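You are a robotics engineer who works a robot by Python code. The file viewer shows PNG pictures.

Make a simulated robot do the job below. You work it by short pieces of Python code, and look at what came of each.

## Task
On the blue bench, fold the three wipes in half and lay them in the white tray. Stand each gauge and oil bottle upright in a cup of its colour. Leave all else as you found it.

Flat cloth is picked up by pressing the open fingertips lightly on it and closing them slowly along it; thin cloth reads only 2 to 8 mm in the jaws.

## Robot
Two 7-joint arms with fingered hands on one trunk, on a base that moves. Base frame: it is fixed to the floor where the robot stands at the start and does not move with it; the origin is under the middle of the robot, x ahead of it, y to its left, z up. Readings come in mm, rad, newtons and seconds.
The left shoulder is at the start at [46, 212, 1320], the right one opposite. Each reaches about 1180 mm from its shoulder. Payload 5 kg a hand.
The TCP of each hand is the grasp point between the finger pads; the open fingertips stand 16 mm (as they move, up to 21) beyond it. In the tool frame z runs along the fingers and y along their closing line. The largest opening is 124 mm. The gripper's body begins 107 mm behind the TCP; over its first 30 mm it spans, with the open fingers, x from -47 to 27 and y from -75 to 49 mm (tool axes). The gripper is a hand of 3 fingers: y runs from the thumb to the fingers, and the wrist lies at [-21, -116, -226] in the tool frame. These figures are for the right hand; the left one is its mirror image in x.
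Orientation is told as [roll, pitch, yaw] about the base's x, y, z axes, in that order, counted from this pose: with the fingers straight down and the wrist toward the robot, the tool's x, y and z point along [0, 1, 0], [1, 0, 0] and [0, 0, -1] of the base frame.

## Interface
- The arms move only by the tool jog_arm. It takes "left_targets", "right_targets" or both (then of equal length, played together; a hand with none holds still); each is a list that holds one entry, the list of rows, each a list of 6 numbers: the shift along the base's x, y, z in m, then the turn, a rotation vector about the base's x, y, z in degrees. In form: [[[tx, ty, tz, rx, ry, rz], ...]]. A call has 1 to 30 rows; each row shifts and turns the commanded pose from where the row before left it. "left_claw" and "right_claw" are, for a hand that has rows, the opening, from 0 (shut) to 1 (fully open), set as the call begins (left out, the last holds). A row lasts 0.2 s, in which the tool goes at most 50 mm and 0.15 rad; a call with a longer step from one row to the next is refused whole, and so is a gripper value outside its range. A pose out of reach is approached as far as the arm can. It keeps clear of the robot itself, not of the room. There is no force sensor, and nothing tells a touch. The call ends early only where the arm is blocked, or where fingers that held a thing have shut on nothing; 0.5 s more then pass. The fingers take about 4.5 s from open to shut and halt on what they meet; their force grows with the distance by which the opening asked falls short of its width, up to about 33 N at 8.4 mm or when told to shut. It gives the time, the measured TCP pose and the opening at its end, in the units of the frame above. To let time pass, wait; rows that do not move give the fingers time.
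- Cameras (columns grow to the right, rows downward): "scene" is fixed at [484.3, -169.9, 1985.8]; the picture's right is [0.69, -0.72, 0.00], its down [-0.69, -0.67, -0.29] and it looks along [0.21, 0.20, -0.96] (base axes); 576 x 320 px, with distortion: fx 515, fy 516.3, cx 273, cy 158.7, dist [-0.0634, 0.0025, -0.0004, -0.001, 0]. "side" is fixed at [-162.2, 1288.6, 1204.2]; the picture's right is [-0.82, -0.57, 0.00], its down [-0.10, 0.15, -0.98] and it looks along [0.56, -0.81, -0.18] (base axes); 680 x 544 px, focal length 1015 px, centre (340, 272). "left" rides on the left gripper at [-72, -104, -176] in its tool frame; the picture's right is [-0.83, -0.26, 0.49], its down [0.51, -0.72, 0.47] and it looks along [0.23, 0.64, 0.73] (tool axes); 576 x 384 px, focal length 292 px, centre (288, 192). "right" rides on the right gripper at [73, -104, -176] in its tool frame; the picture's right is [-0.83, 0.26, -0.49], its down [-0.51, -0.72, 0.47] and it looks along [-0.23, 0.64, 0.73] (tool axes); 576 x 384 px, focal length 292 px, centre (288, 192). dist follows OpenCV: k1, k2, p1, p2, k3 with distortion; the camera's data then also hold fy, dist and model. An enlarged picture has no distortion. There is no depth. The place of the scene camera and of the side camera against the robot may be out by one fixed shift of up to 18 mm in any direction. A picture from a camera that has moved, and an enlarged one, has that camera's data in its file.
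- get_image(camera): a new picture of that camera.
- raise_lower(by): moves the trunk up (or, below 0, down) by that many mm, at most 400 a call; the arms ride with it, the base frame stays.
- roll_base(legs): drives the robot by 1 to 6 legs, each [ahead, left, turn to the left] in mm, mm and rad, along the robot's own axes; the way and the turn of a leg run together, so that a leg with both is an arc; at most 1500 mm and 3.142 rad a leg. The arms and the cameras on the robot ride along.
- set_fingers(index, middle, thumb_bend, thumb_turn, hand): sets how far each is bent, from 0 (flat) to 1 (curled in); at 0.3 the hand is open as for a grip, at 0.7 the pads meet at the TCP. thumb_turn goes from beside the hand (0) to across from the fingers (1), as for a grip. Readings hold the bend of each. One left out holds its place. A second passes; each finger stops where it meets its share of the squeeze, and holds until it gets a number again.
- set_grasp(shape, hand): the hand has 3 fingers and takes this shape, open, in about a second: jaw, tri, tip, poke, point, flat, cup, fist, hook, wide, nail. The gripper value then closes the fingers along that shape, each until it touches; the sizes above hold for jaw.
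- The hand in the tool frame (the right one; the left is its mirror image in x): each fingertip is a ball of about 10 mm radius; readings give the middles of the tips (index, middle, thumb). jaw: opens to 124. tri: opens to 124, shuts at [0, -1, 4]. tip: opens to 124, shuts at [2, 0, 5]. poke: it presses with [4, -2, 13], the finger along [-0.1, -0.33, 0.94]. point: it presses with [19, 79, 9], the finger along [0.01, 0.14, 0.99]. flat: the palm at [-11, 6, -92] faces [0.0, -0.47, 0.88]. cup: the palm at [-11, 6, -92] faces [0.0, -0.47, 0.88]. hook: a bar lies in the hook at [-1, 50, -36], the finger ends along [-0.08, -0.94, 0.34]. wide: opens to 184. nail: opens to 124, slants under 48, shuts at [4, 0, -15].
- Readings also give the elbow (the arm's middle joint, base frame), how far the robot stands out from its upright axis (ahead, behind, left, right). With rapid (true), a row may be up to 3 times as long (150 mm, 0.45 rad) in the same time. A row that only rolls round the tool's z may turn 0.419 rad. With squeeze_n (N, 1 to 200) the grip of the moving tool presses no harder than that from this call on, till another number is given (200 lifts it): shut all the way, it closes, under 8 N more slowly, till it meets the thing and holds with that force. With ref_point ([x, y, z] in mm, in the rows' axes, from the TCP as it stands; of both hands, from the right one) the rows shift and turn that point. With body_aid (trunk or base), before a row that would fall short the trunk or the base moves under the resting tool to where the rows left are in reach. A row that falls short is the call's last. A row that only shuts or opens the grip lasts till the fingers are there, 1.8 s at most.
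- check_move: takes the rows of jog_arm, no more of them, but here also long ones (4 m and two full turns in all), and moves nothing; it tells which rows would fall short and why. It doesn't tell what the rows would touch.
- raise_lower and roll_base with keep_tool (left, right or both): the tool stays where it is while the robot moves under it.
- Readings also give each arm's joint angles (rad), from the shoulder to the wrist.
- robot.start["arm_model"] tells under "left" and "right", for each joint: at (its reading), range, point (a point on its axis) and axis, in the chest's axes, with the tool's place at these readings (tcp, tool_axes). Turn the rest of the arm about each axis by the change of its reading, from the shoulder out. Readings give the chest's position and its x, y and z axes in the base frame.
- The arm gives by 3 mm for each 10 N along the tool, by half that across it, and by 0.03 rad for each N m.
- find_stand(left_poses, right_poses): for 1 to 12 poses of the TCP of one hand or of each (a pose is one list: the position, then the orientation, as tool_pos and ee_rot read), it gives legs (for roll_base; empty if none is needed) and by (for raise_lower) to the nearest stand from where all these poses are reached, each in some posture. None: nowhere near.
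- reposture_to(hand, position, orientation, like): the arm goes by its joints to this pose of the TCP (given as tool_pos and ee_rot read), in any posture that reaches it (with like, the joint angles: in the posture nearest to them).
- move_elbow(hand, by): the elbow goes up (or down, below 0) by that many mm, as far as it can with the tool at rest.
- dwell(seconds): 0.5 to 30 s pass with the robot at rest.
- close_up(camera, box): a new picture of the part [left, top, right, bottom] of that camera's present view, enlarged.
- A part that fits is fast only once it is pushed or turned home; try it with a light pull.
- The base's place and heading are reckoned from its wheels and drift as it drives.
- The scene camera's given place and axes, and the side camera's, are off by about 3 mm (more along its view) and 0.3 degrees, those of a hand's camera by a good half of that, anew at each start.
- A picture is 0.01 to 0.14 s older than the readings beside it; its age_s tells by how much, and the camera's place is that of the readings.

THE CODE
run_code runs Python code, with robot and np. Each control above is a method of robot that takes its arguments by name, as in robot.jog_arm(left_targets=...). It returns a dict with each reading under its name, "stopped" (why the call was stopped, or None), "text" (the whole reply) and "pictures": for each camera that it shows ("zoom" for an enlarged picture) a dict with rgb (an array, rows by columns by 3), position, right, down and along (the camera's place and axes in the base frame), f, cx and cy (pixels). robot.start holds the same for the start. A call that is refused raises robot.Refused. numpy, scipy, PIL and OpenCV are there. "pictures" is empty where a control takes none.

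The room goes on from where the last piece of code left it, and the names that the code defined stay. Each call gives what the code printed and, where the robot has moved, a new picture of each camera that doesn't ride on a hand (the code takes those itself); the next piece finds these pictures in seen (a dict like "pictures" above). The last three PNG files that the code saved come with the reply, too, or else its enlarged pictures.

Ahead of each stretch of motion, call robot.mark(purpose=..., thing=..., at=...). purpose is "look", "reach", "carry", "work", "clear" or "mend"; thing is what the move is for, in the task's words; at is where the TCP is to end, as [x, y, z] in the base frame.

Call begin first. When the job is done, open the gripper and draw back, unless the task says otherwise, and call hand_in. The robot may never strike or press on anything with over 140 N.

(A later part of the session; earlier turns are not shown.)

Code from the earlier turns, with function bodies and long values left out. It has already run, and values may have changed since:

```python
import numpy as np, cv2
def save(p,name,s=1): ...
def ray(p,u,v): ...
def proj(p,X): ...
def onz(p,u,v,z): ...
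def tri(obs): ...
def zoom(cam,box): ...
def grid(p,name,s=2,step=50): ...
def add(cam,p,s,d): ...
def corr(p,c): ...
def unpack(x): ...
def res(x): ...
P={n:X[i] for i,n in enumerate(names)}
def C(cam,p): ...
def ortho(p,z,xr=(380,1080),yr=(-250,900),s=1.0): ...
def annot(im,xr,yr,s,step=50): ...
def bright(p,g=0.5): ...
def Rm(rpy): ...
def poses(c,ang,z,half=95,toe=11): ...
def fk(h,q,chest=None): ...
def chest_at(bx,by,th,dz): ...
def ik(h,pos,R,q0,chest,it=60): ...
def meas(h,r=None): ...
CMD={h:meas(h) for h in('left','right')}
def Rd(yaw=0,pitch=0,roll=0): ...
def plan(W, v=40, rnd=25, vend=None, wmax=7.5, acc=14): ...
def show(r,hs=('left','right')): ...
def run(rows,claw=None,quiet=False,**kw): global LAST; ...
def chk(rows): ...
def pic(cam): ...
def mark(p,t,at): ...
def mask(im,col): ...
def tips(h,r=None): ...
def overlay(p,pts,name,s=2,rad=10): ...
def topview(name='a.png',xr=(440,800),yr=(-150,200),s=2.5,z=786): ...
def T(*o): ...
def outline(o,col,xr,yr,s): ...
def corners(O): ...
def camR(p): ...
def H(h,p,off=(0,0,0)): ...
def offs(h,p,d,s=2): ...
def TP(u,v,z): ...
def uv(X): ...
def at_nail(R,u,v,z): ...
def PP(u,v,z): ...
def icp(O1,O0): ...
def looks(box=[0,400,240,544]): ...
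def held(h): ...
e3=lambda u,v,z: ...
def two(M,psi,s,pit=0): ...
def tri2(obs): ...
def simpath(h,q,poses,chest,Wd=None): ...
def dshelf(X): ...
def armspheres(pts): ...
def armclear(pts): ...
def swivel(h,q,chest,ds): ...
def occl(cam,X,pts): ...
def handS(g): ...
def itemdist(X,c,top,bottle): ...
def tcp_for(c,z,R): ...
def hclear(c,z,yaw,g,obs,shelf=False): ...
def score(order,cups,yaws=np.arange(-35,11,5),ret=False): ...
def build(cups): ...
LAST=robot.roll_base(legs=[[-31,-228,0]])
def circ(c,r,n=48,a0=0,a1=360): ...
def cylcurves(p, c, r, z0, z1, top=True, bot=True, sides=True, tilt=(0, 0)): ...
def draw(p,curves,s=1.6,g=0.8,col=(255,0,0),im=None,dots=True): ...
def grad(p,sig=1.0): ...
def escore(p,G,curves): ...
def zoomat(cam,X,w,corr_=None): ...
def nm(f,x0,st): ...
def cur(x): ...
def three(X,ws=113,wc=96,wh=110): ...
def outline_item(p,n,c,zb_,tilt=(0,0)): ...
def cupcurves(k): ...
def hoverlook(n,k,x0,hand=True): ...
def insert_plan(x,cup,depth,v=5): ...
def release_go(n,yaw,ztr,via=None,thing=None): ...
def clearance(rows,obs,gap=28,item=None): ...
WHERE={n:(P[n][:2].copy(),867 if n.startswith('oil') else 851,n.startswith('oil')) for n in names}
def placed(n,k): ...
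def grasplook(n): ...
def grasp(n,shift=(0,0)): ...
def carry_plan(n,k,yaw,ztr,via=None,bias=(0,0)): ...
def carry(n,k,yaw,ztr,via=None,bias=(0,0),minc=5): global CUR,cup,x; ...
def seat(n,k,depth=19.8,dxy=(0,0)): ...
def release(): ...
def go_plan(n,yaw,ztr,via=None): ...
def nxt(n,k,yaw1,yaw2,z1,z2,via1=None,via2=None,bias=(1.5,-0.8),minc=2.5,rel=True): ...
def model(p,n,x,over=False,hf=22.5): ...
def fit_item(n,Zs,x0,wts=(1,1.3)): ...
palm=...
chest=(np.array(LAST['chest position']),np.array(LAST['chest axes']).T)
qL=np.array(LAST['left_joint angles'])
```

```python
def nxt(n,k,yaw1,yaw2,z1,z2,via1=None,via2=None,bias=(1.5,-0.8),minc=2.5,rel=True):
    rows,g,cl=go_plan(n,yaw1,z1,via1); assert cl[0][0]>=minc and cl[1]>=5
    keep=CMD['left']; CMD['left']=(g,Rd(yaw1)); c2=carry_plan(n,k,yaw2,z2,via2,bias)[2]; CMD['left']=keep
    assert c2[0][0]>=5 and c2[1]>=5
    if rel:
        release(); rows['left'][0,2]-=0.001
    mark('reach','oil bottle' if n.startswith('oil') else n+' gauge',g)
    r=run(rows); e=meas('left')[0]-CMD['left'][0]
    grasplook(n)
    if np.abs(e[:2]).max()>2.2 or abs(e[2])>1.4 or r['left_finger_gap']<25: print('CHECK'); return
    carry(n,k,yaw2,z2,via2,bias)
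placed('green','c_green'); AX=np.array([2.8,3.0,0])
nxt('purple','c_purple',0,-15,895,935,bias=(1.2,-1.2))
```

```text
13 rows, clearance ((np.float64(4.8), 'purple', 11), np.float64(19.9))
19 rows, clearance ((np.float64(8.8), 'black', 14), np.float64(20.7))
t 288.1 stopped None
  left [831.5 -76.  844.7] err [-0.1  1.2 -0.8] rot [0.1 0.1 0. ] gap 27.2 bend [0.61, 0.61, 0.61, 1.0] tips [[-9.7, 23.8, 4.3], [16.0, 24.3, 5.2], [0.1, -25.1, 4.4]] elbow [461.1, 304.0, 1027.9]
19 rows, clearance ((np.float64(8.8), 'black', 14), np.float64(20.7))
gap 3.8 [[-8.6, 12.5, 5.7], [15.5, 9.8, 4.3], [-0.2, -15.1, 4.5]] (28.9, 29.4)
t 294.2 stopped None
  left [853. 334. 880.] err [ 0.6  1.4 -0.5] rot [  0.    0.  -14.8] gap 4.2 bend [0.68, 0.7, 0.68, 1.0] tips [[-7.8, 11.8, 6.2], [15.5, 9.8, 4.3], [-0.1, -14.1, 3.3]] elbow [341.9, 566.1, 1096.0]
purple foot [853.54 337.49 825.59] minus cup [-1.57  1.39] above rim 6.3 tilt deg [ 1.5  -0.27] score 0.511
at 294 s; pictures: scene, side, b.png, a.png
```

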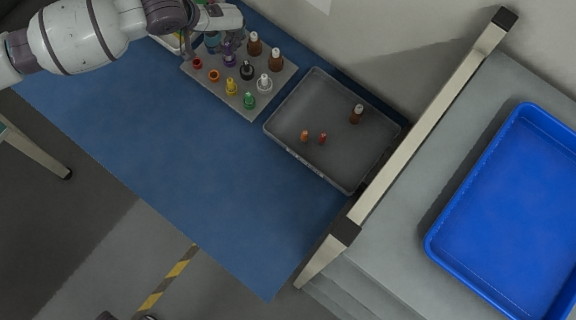

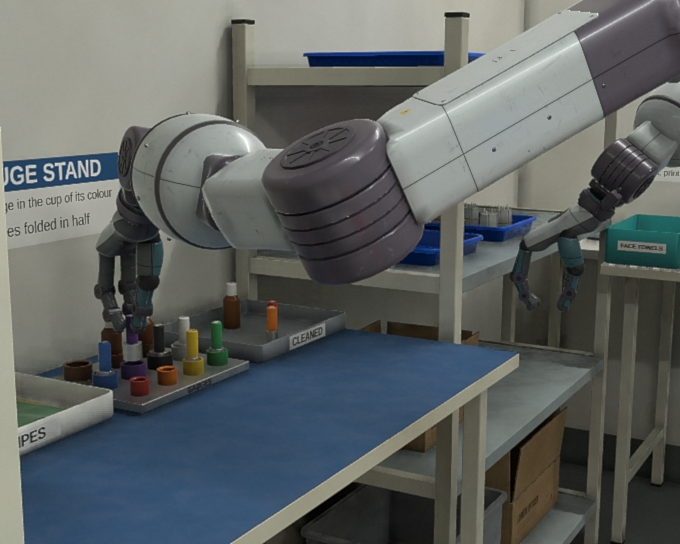

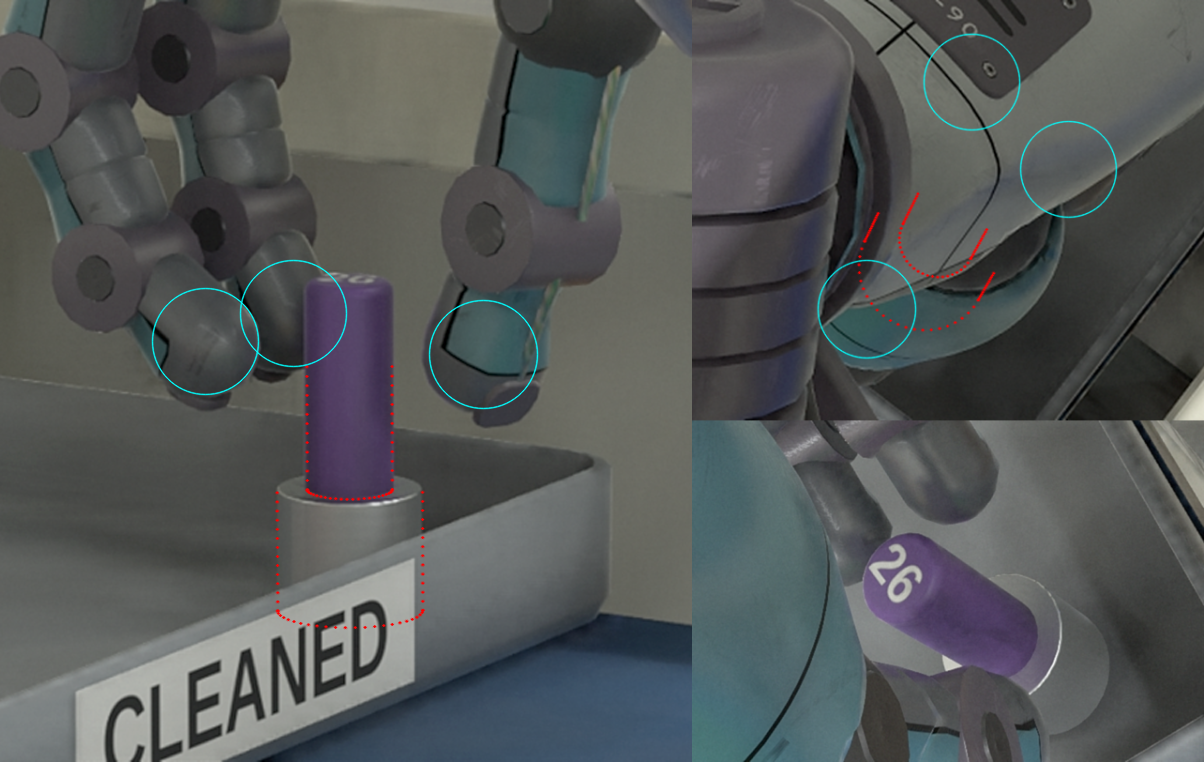

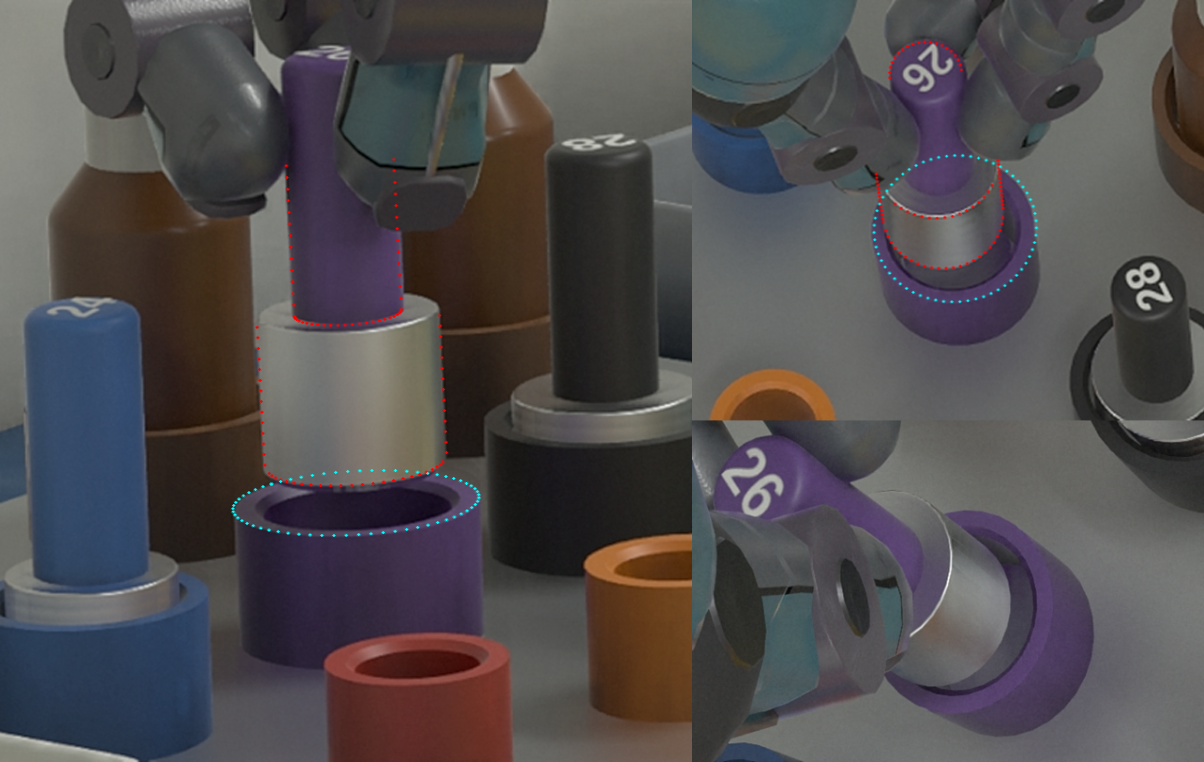

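```python
seat('purple','c_purple',19.9)
```

```text
t 296.2 stopped None
  left [852.9 332.5 854.7] err [0.4 1.1 0.4] rot [ -0.1  -1.5 -14.8] gap 4.2 bend [0.68, 0.7, 0.68, 1.0] tips [[-7.7, 12.0, 5.0], [15.5, 9.8, 4.3], [-0.1, -14.1, 3.3]] elbow [335.1, 562.9, 1084.2]
at 296 s; pictures: scene, side, a.png
```

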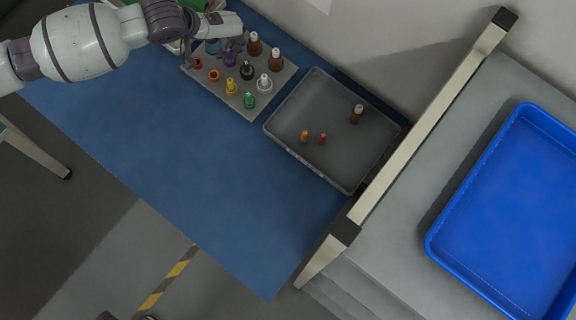

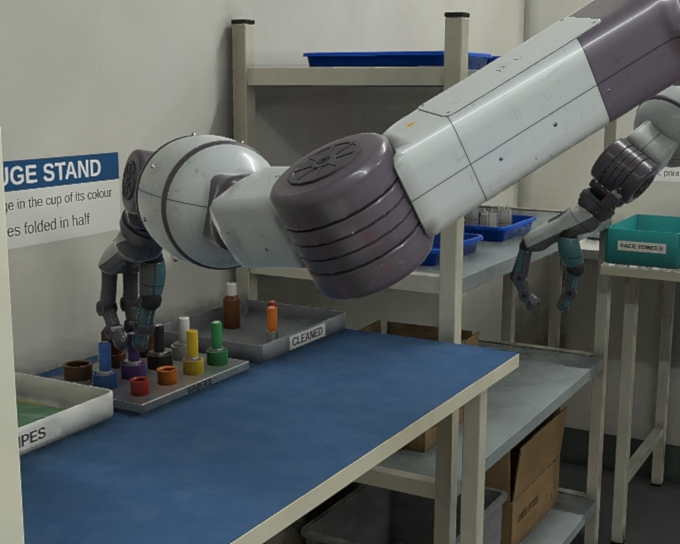

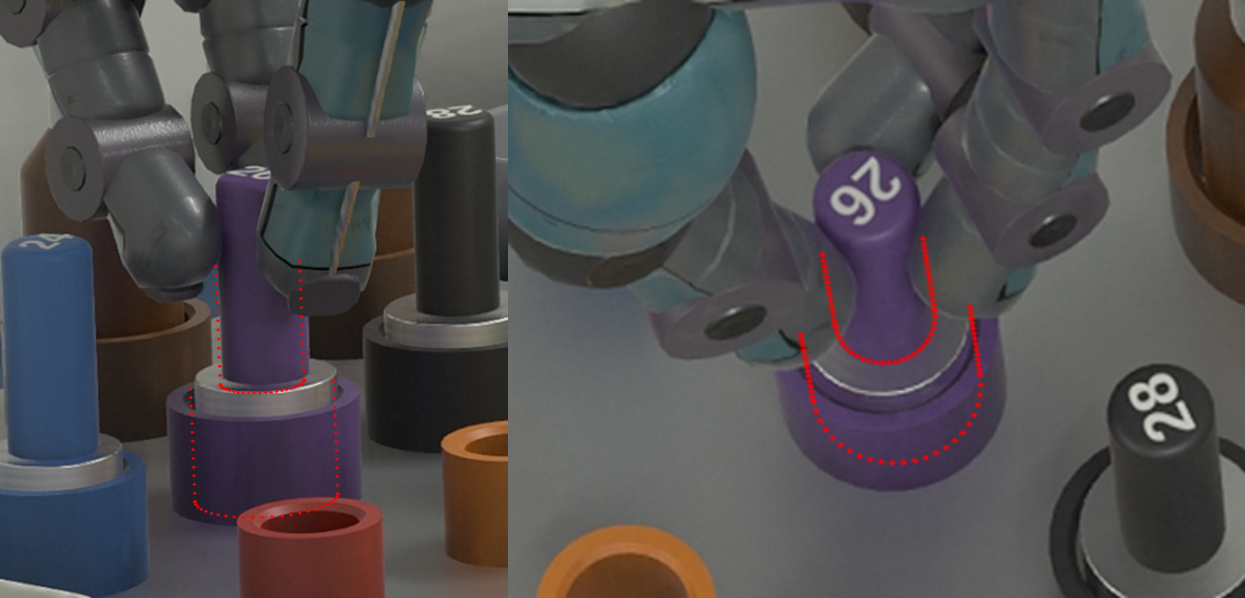

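```python
placed('purple','c_purple')
nxt('red','c_red',10,-12,898,935,bias=(1.5,-1.6))
```

```text
14 rows, clearance ((np.float64(4.8), 'red', 12), 99)
18 rows, clearance ((np.float64(12.6), 'yellow', 10), 99)
t 301.2 stopped None
  left [854.9  21.7 844.8] err [ 0.7  1.8 -0.7] rot [-0.1  0.3 10. ] gap 29.0 bend [0.61, 0.61, 0.61, 1.0] tips [[-8.9, 24.2, 4.9], [15.0, 24.7, 5.1], [0.1, -25.7, 3.4]] elbow [444.1, 351.0, 1023.9]
18 rows, clearance ((np.float64(12.6), 'yellow', 10), 99)
gap 5.0 [[-8.8, 14.6, 4.9], [15.5, 9.2, 4.0], [0.0, -12.8, 3.6]] (28.8, 26.9)
t 307.4 stopped None
  left [788.3 384.9 879.7] err [ 0.3  1.7 -0.8] rot [ -0.1   0.2 -11.9] gap 5.6 bend [0.67, 0.7, 0.68, 1.0] tips [[-8.8, 14.6, 4.9], [16.4, 9.2, 3.7], [0.0, -12.8, 3.6]] elbow [275.1, 610.0, 1102.1]
red foot [789.45 385.4  825.92] minus cup [-0.9  -1.95] above rim 6.6 tilt deg [2.98 0.45] score 0.593
at 307 s; pictures: scene, side, b.png, a.png
```

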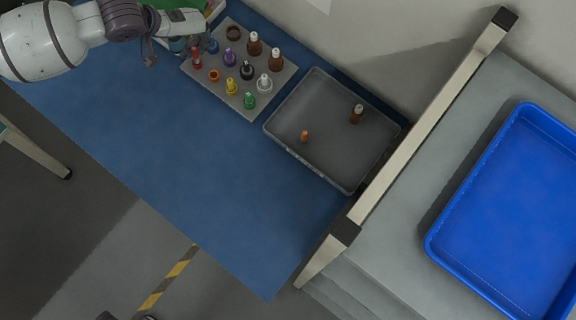

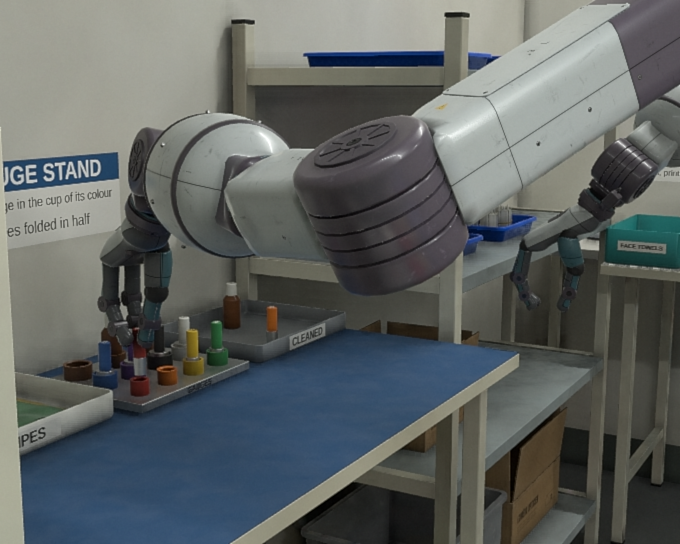

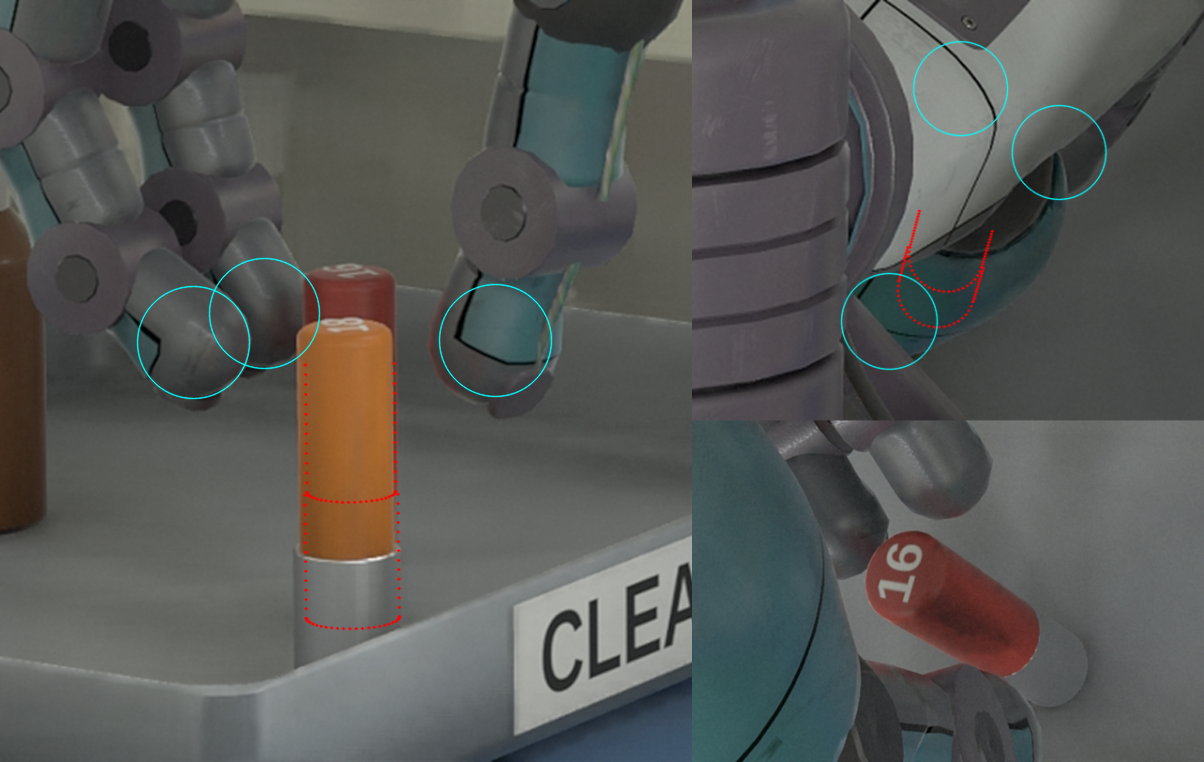

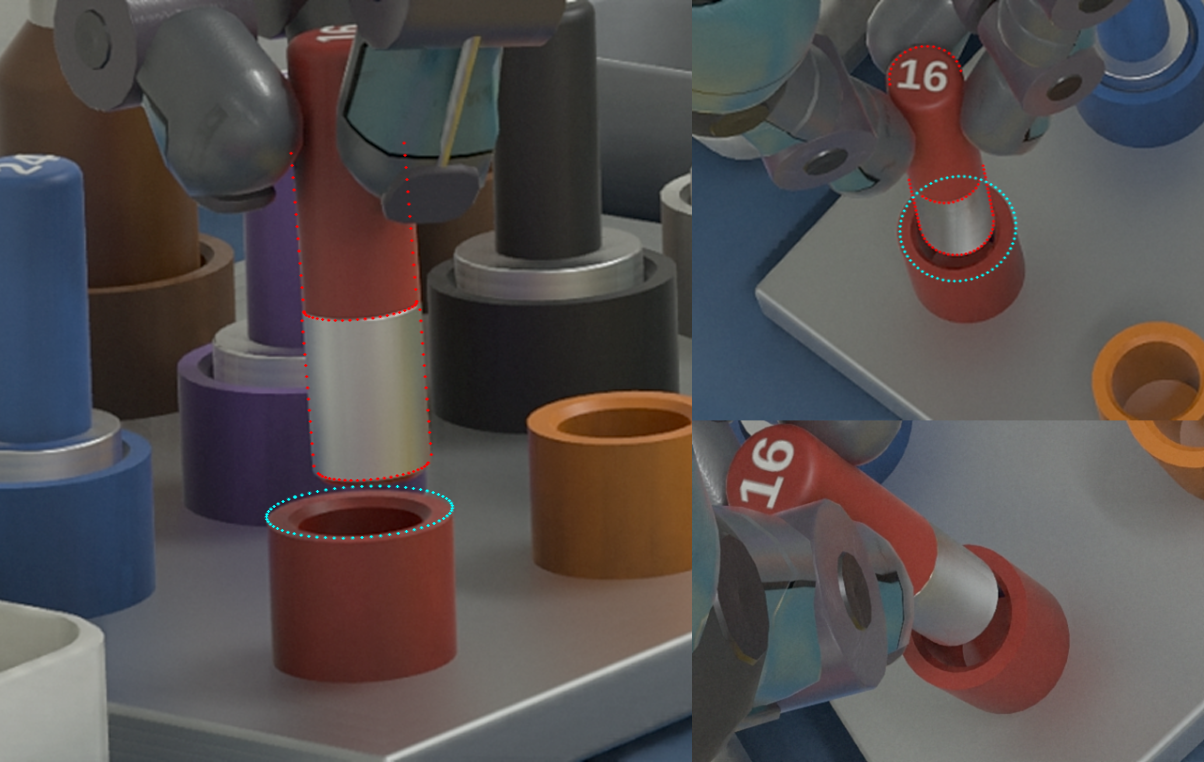

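```python
seat('red','c_red',20.0)
```

```text
t 309.5 stopped None
  left [785.8 386.2 854.1] err [-0.3  1.5  0.3] rot [  1.2  -2.7 -11.8] gap 4.6 bend [0.67, 0.7, 0.69, 1.0] tips [[-8.8, 14.6, 4.9], [16.8, 9.3, 5.3], [-0.2, -12.9, 4.3]] elbow [261.1, 609.0, 1089.9]
at 310 s; pictures: scene, side, a.png
```

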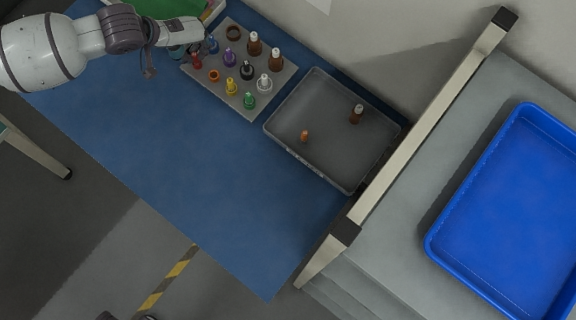

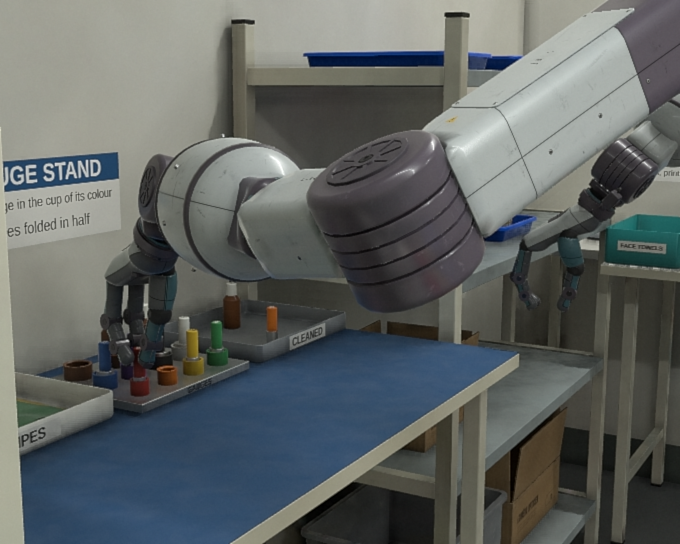

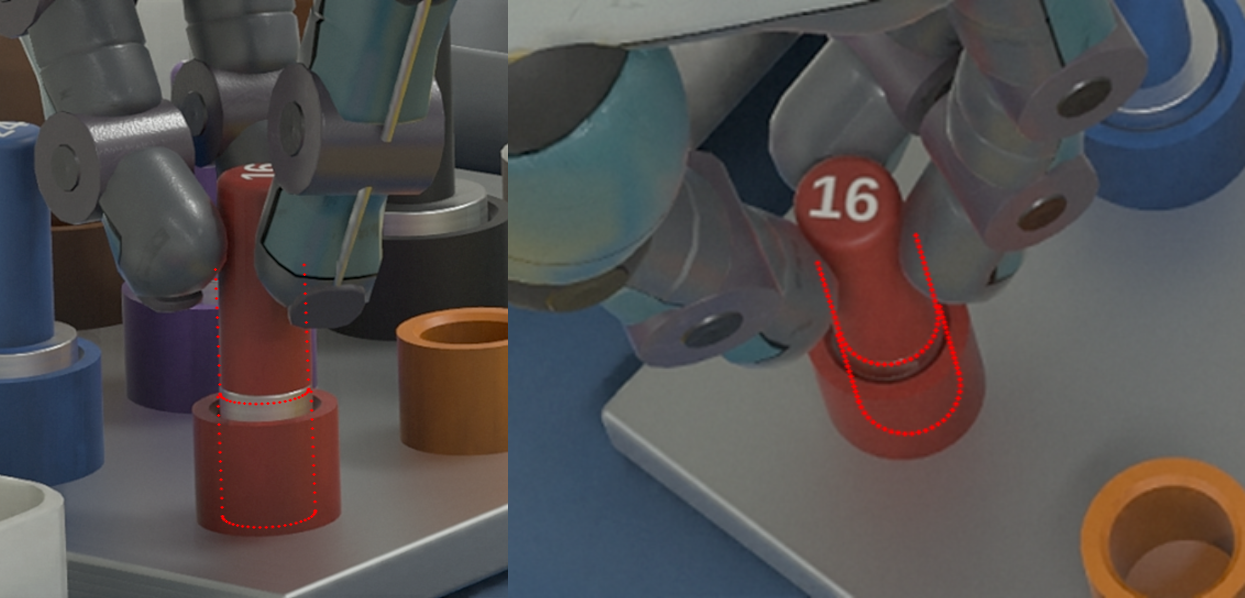

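```python
placed('red','c_red'); AX=np.array([2.9,3.4,0])
nxt('orange','c_orange',-12,-12,898,935,bias=(1.5,-1.0))
```

```text
14 rows, clearance ((np.float64(4.5), 'orange', 12), 99)
16 rows, clearance ((np.float64(11.4), 'yellow', 10), 99)
t 314.6 stopped None
  left [826.4  56.9 845.3] err [ 0.2  1.5 -0.2] rot [  0.1   0.2 -12. ] gap 28.2 bend [0.61, 0.61, 0.61, 1.0] tips [[-8.8, 23.7, 5.1], [15.8, 23.2, 5.0], [-0.7, -25.9, 4.3]] elbow [412.1, 417.1, 1022.1]
16 rows, clearance ((np.float64(11.4), 'yellow', 10), 99)
gap 7.0 [[-8.9, 12.7, 4.4], [16.0, 13.4, 4.8], [0.7, -12.8, 3.0]] (27.3, 30.4)
t 320.6 stopped None
  left [793.2 329.  880. ] err [ 0.2  2.  -0.5] rot [  0.1   0.2 -12. ] gap 6.6 bend [0.68, 0.68, 0.68, 1.0] tips [[-8.1, 13.2, 5.5], [16.0, 13.0, 3.6], [0.7, -12.8, 3.0]] elbow [296.0, 583.8, 1079.0]
orange foot [795.62 331.01 826.27] minus cup [-0.14  0.48] above rim 7.0 tilt deg [2.   2.21] score 0.546
at 321 s; pictures: scene, side, b.png, a.png
```

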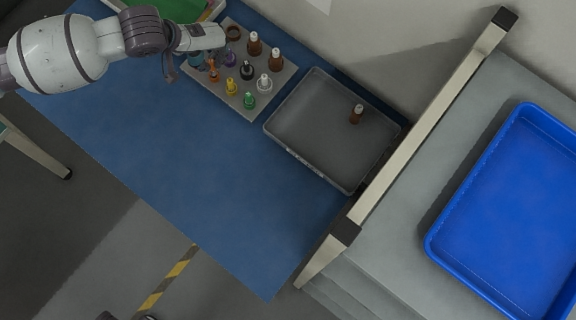

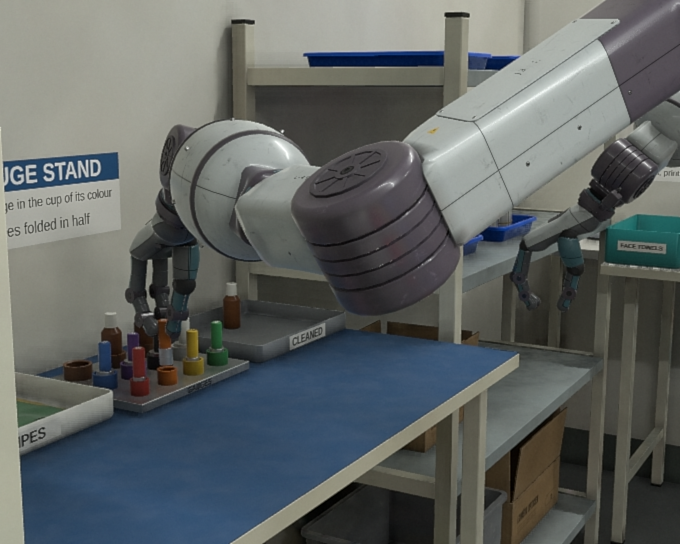

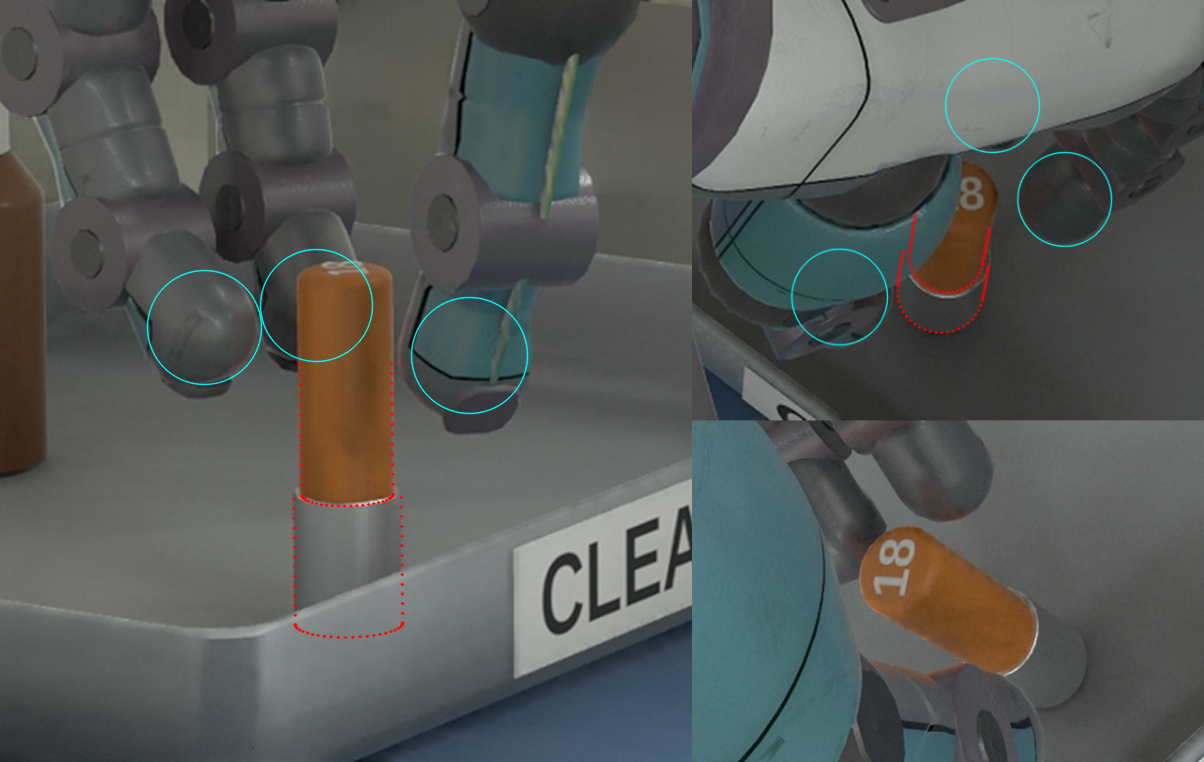

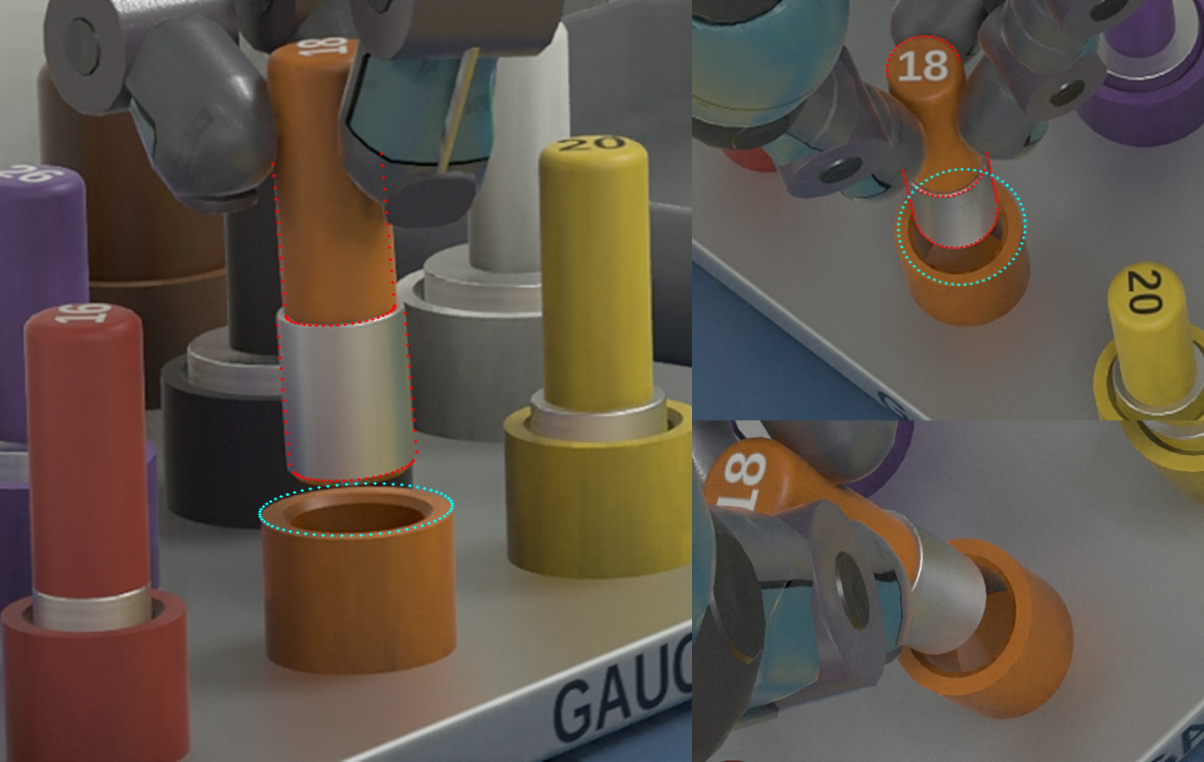

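```python
seat('orange','c_orange',20.3)
chest=(np.array(LAST['chest position']),np.array(LAST['chest axes']).T); qL=np.array(LAST['left_joint angles'])
for n,yw in (('oil2',-15),):
    for z in (863.5,968):
        g=tcp_for(P[n][:2],z,Rd(yw)); (qq,pp),=simpath('left',qL,[(g,Rd(yw))],chest)
        X=palm@Rd(yw).T+g; print(n,z,'arm',round(armclear(pp)),'palm',dshelf(X[:24]).min().round(),'cam',dshelf(X[24:]).min().round(),qq.round(2),pp[3].round())
```

```text
t 322.6 stopped None
  left [791.5 325.9 853.6] err [0.2 1.5 0.6] rot [  2.3  -1.4 -12. ] gap 6.7 bend [0.68, 0.69, 0.68, 1.0] tips [[-8.1, 13.2, 5.5], [16.0, 13.0, 3.6], [0.7, -12.8, 3.0]] elbow [290.0, 580.9, 1070.0]
oil2 863.5 arm 152 palm 71.0 cam 138.0 [ 1.31  0.12 -1.04  1.13  0.58 -1.08  0.47] [ 488.  309. 1071.]
oil2 968 arm 121 palm 71.0 cam 68.0 [ 1.4   0.15 -1.01  1.24  0.64 -1.23  0.49] [ 508.  324. 1112.]
at 323 s; pictures: scene, side, a.png
```

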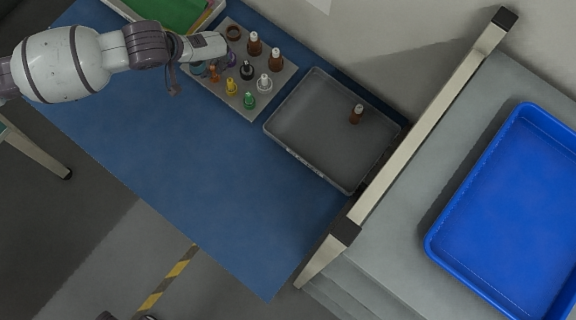

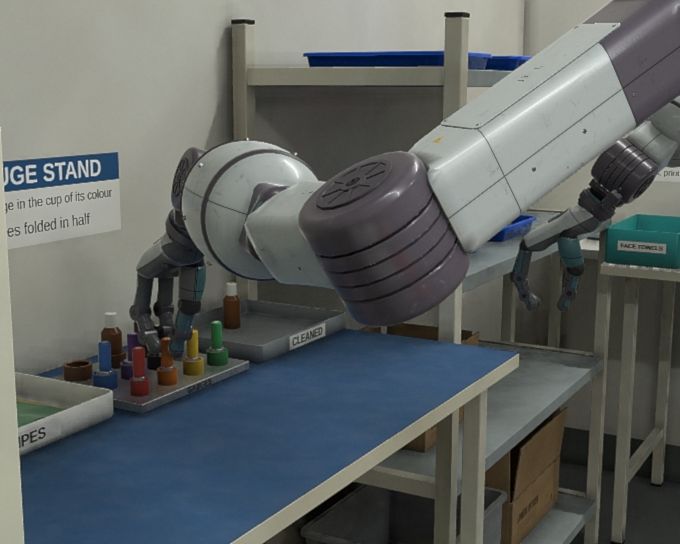

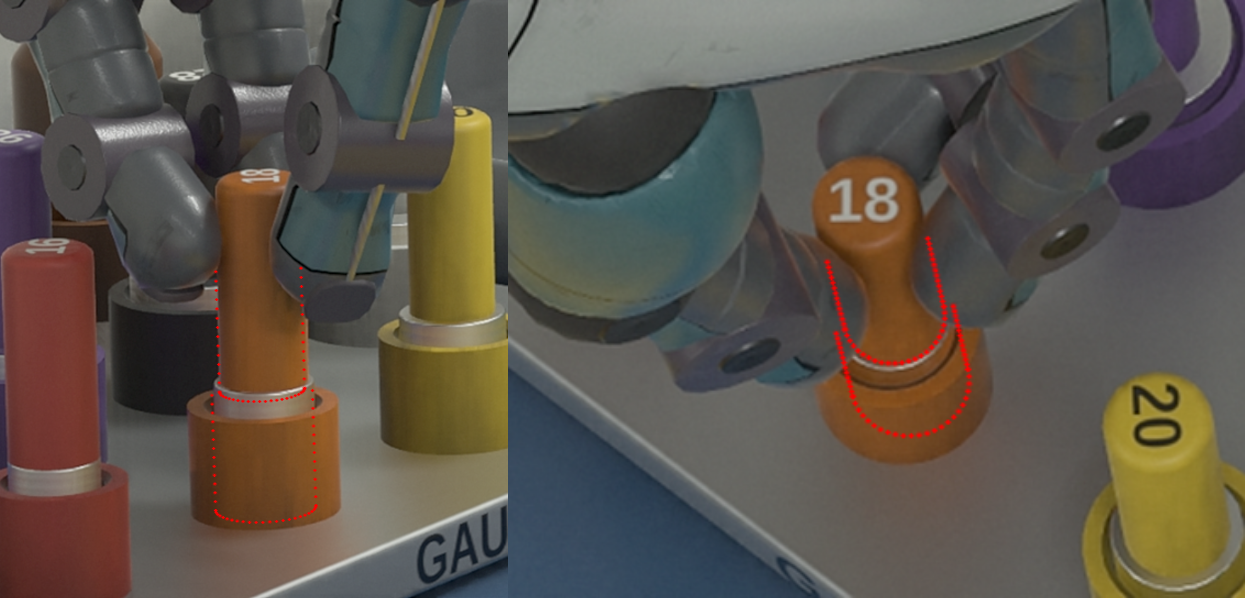

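```python
placed('orange','c_orange'); AX=np.array([2.4,3.0,0])
nxt('oil2','c_bA',-15,-15,905,972,bias=(1.2,-1.2))
```

```text
15 rows, clearance ((np.float64(3.6), 'oil2', 13), np.float64(79.7))
19 rows, clearance ((np.float64(13.0), 'oil3', 13), np.float64(83.1))
t 328.0 stopped None
  left [956.8   4.9 863. ] err [ 0.4  1.6 -0.5] rot [  0.    0.1 -14.7] gap 29.4 bend [0.61, 0.61, 0.61, 1.0] tips [[-7.6, 24.1, 4.9], [15.5, 23.8, 3.9], [0.2, -25.4, 3.2]] elbow [488.9, 309.9, 1071.8]
19 rows, clearance ((np.float64(13.0), 'oil3', 13), np.float64(83.1))
gap 9.9 [[-9.5, 15.3, 5.1], [15.5, 9.3, 4.2], [-0.7, -16.5, 2.8]] (33.1, 30.5)
t 334.6 stopped None
  left [912.5 381.2 898.8] err [ 0.4  1.8 -0.3] rot [ -0.1   0.  -14.8] gap 8.3 bend [0.67, 0.7, 0.66, 1.0] tips [[-9.5, 15.3, 5.1], [16.3, 9.4, 4.7], [0.2, -17.3, 4.3]] elbow [376.0, 535.0, 1093.9]
oil2 foot [913.03 382.02 825.09] minus cup [-1.99 -0.87] above rim 5.8 tilt deg [ 0.12 -0.21] score 0.537
at 335 s; pictures: scene, side, b.png, a.png
```

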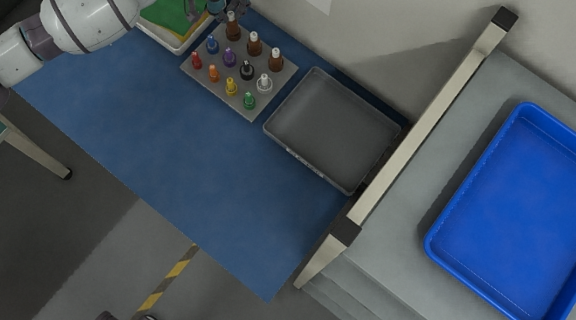

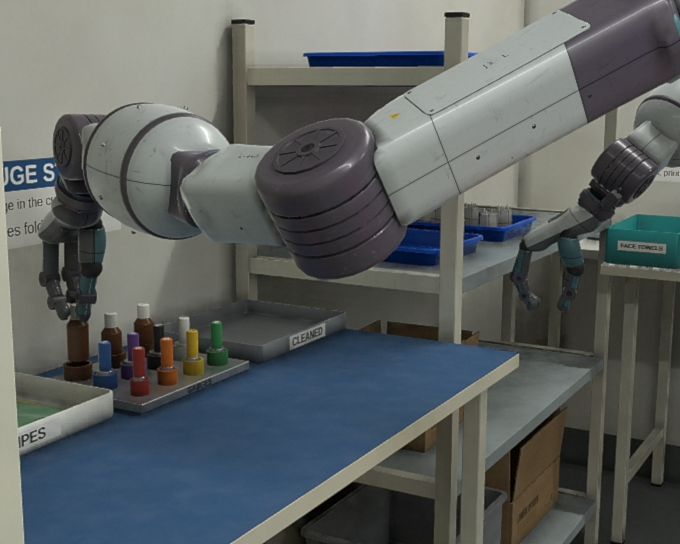

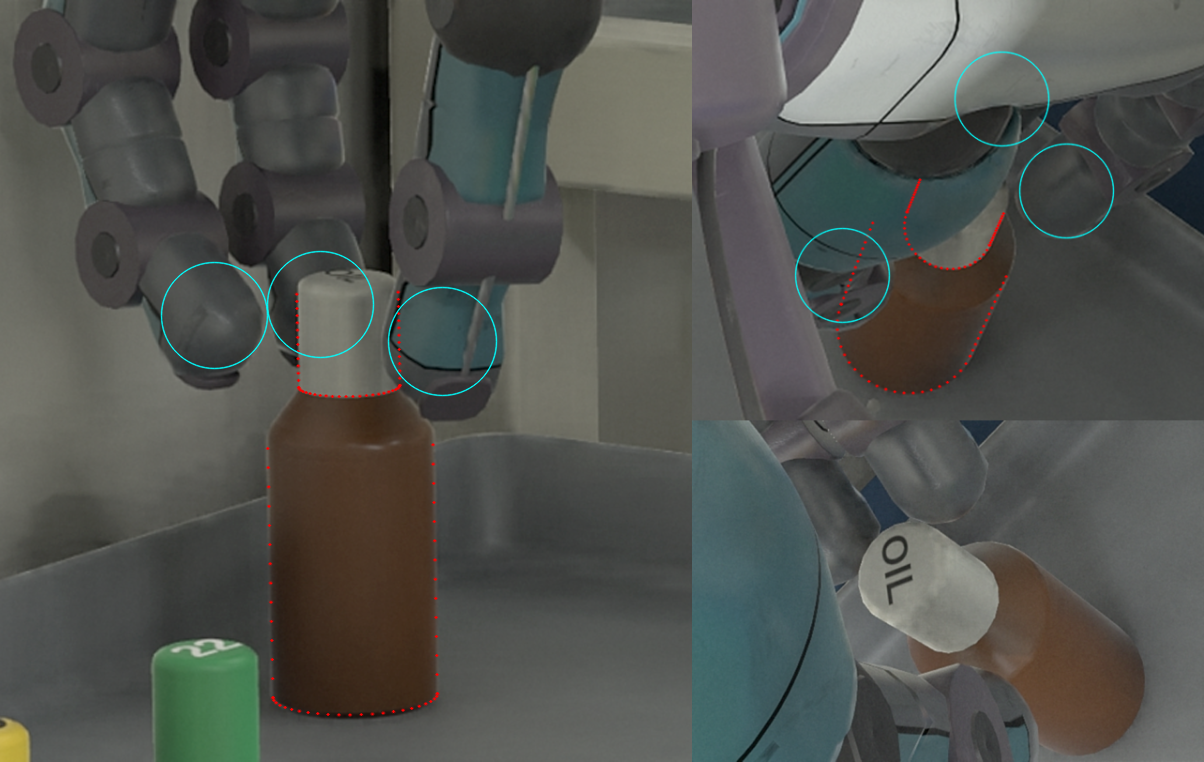

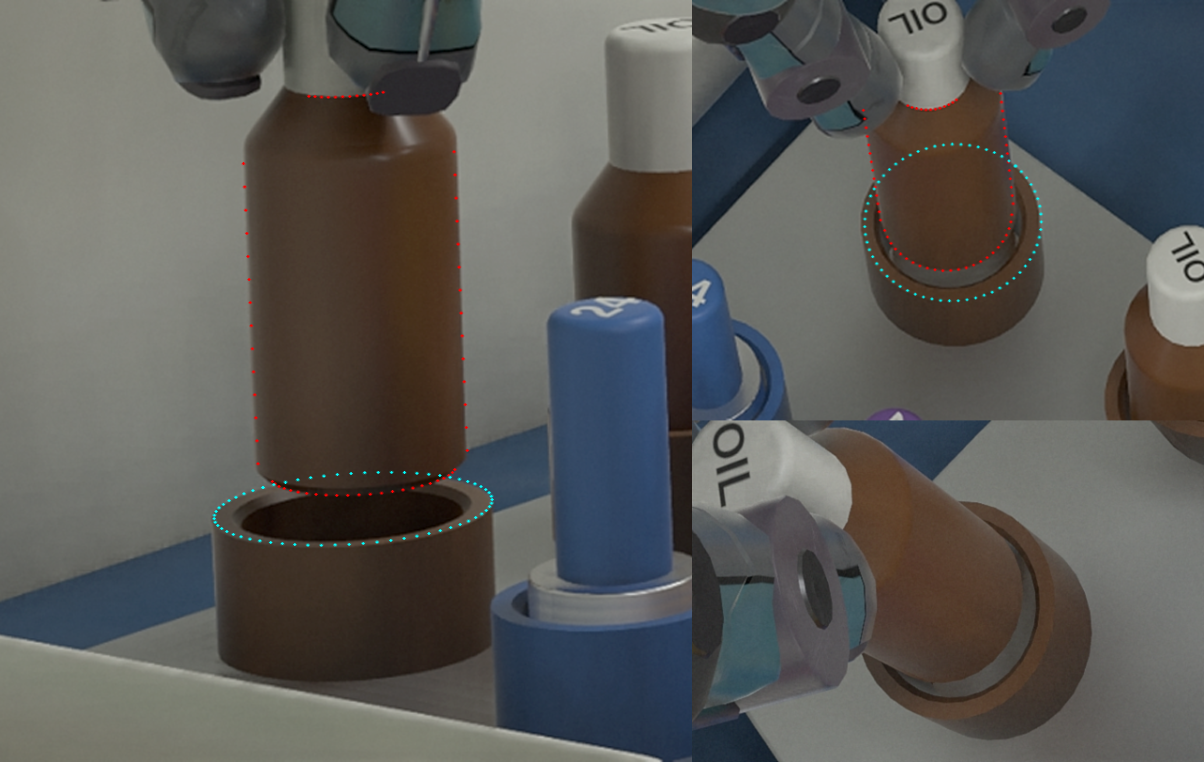

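```python
seat('oil2','c_bA',20.0)
```

```text
t 336.7 stopped None
  left [914.6 381.4 872.9] err [ 0.7  0.8 -0.4] rot [  0.    0.  -14.7] gap 8.3 bend [0.67, 0.7, 0.66, 1.0] tips [[-9.5, 15.3, 5.1], [16.3, 9.4, 4.7], [0.2, -17.3, 4.3]] elbow [376.3, 528.1, 1084.9]
at 337 s; pictures: scene, side, a.png
```

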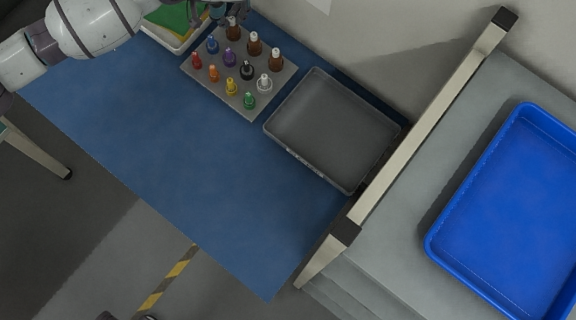

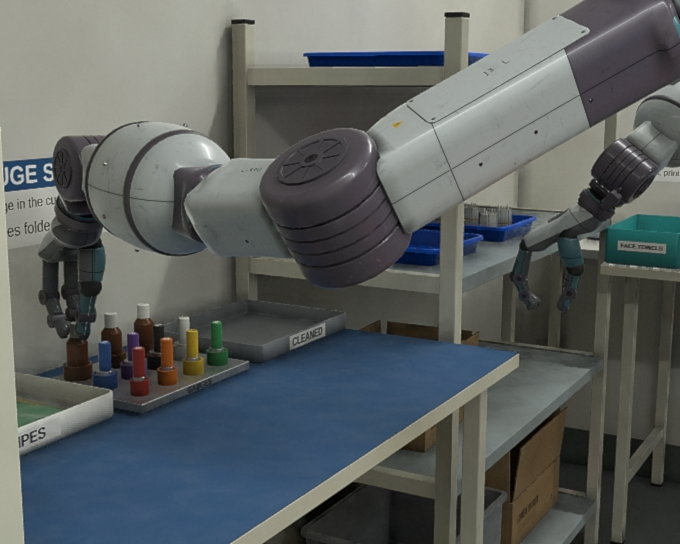

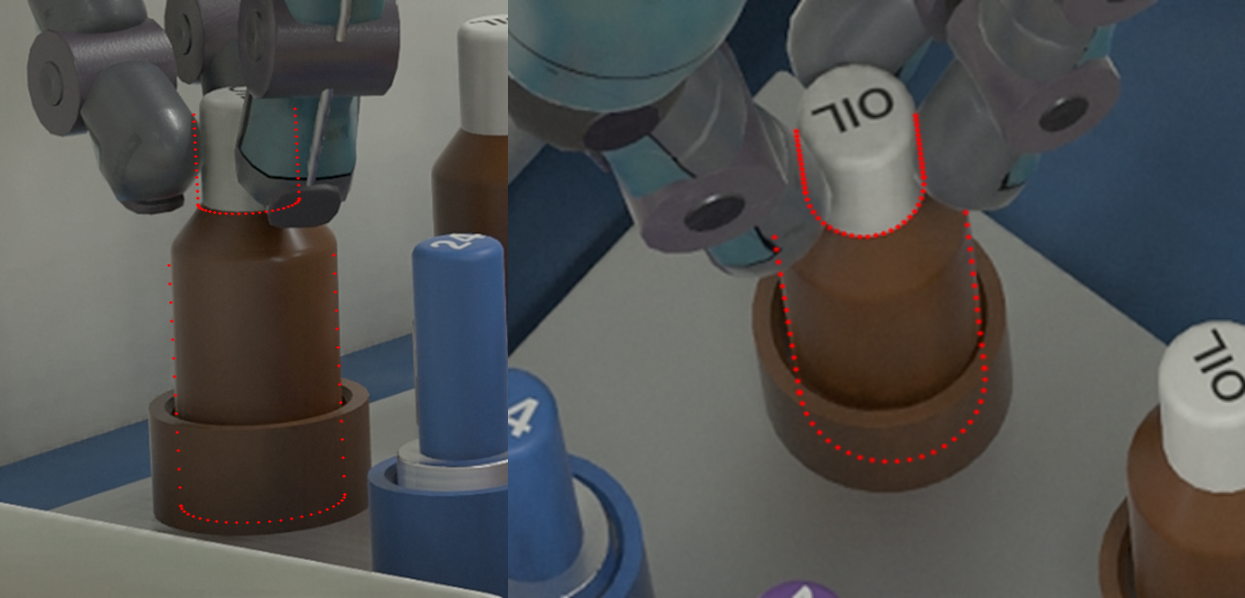

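```python
placed('oil2','c_bA')
p0=CMD['left'][0].copy(); tg=np.array([600,560,960.])
rows=plan({'left':[(p0+[0,0,40],None),(p0+[-25,12,70],None),(tg,Rd(30))]},v=42,rnd=26,acc=12,vend=8); c=chk(rows); print(clearance(rows,WHERE,34))
assert 'every row is in reach' in c['text']
release(); rows['left'][0,2]-=0.001
mark('clear','oil bottle',tg)
r=run(rows,claw=0.6)
save(bright(zoom('side',[55,280,255,440]),0.8),'a.png',1.6)
save(bright(zoom('scene',[110,0,310,125]),0.8),'b.png',2)
save(bright(pic('left'),0.8),'c.png',2)
```

```text
14 rows: every row is in reach
left fingertips at the last pose, as now bent (base frame): [[618.0, 561.0, 955.0], [601.0, 580.0, 955.0], [586.0, 553.0, 956.0]]
((np.float64(6.4), 'oil2', 0), 99)
t 342.0 stopped None
  left [601.1 561.  959.4] err [ 1.1  1.  -0.6] rot [-0.1 -0.2 30. ] gap 72.3 bend [0.46, 0.46, 0.47, 1.0] tips [[-8.3, 47.2, 5.3], [16.0, 47.4, 5.1], [0.3, -48.2, 3.9]] elbow [86.9, 699.0, 1242.6]
at 342 s; pictures: scene, side, a.png, b.png, c.png
```

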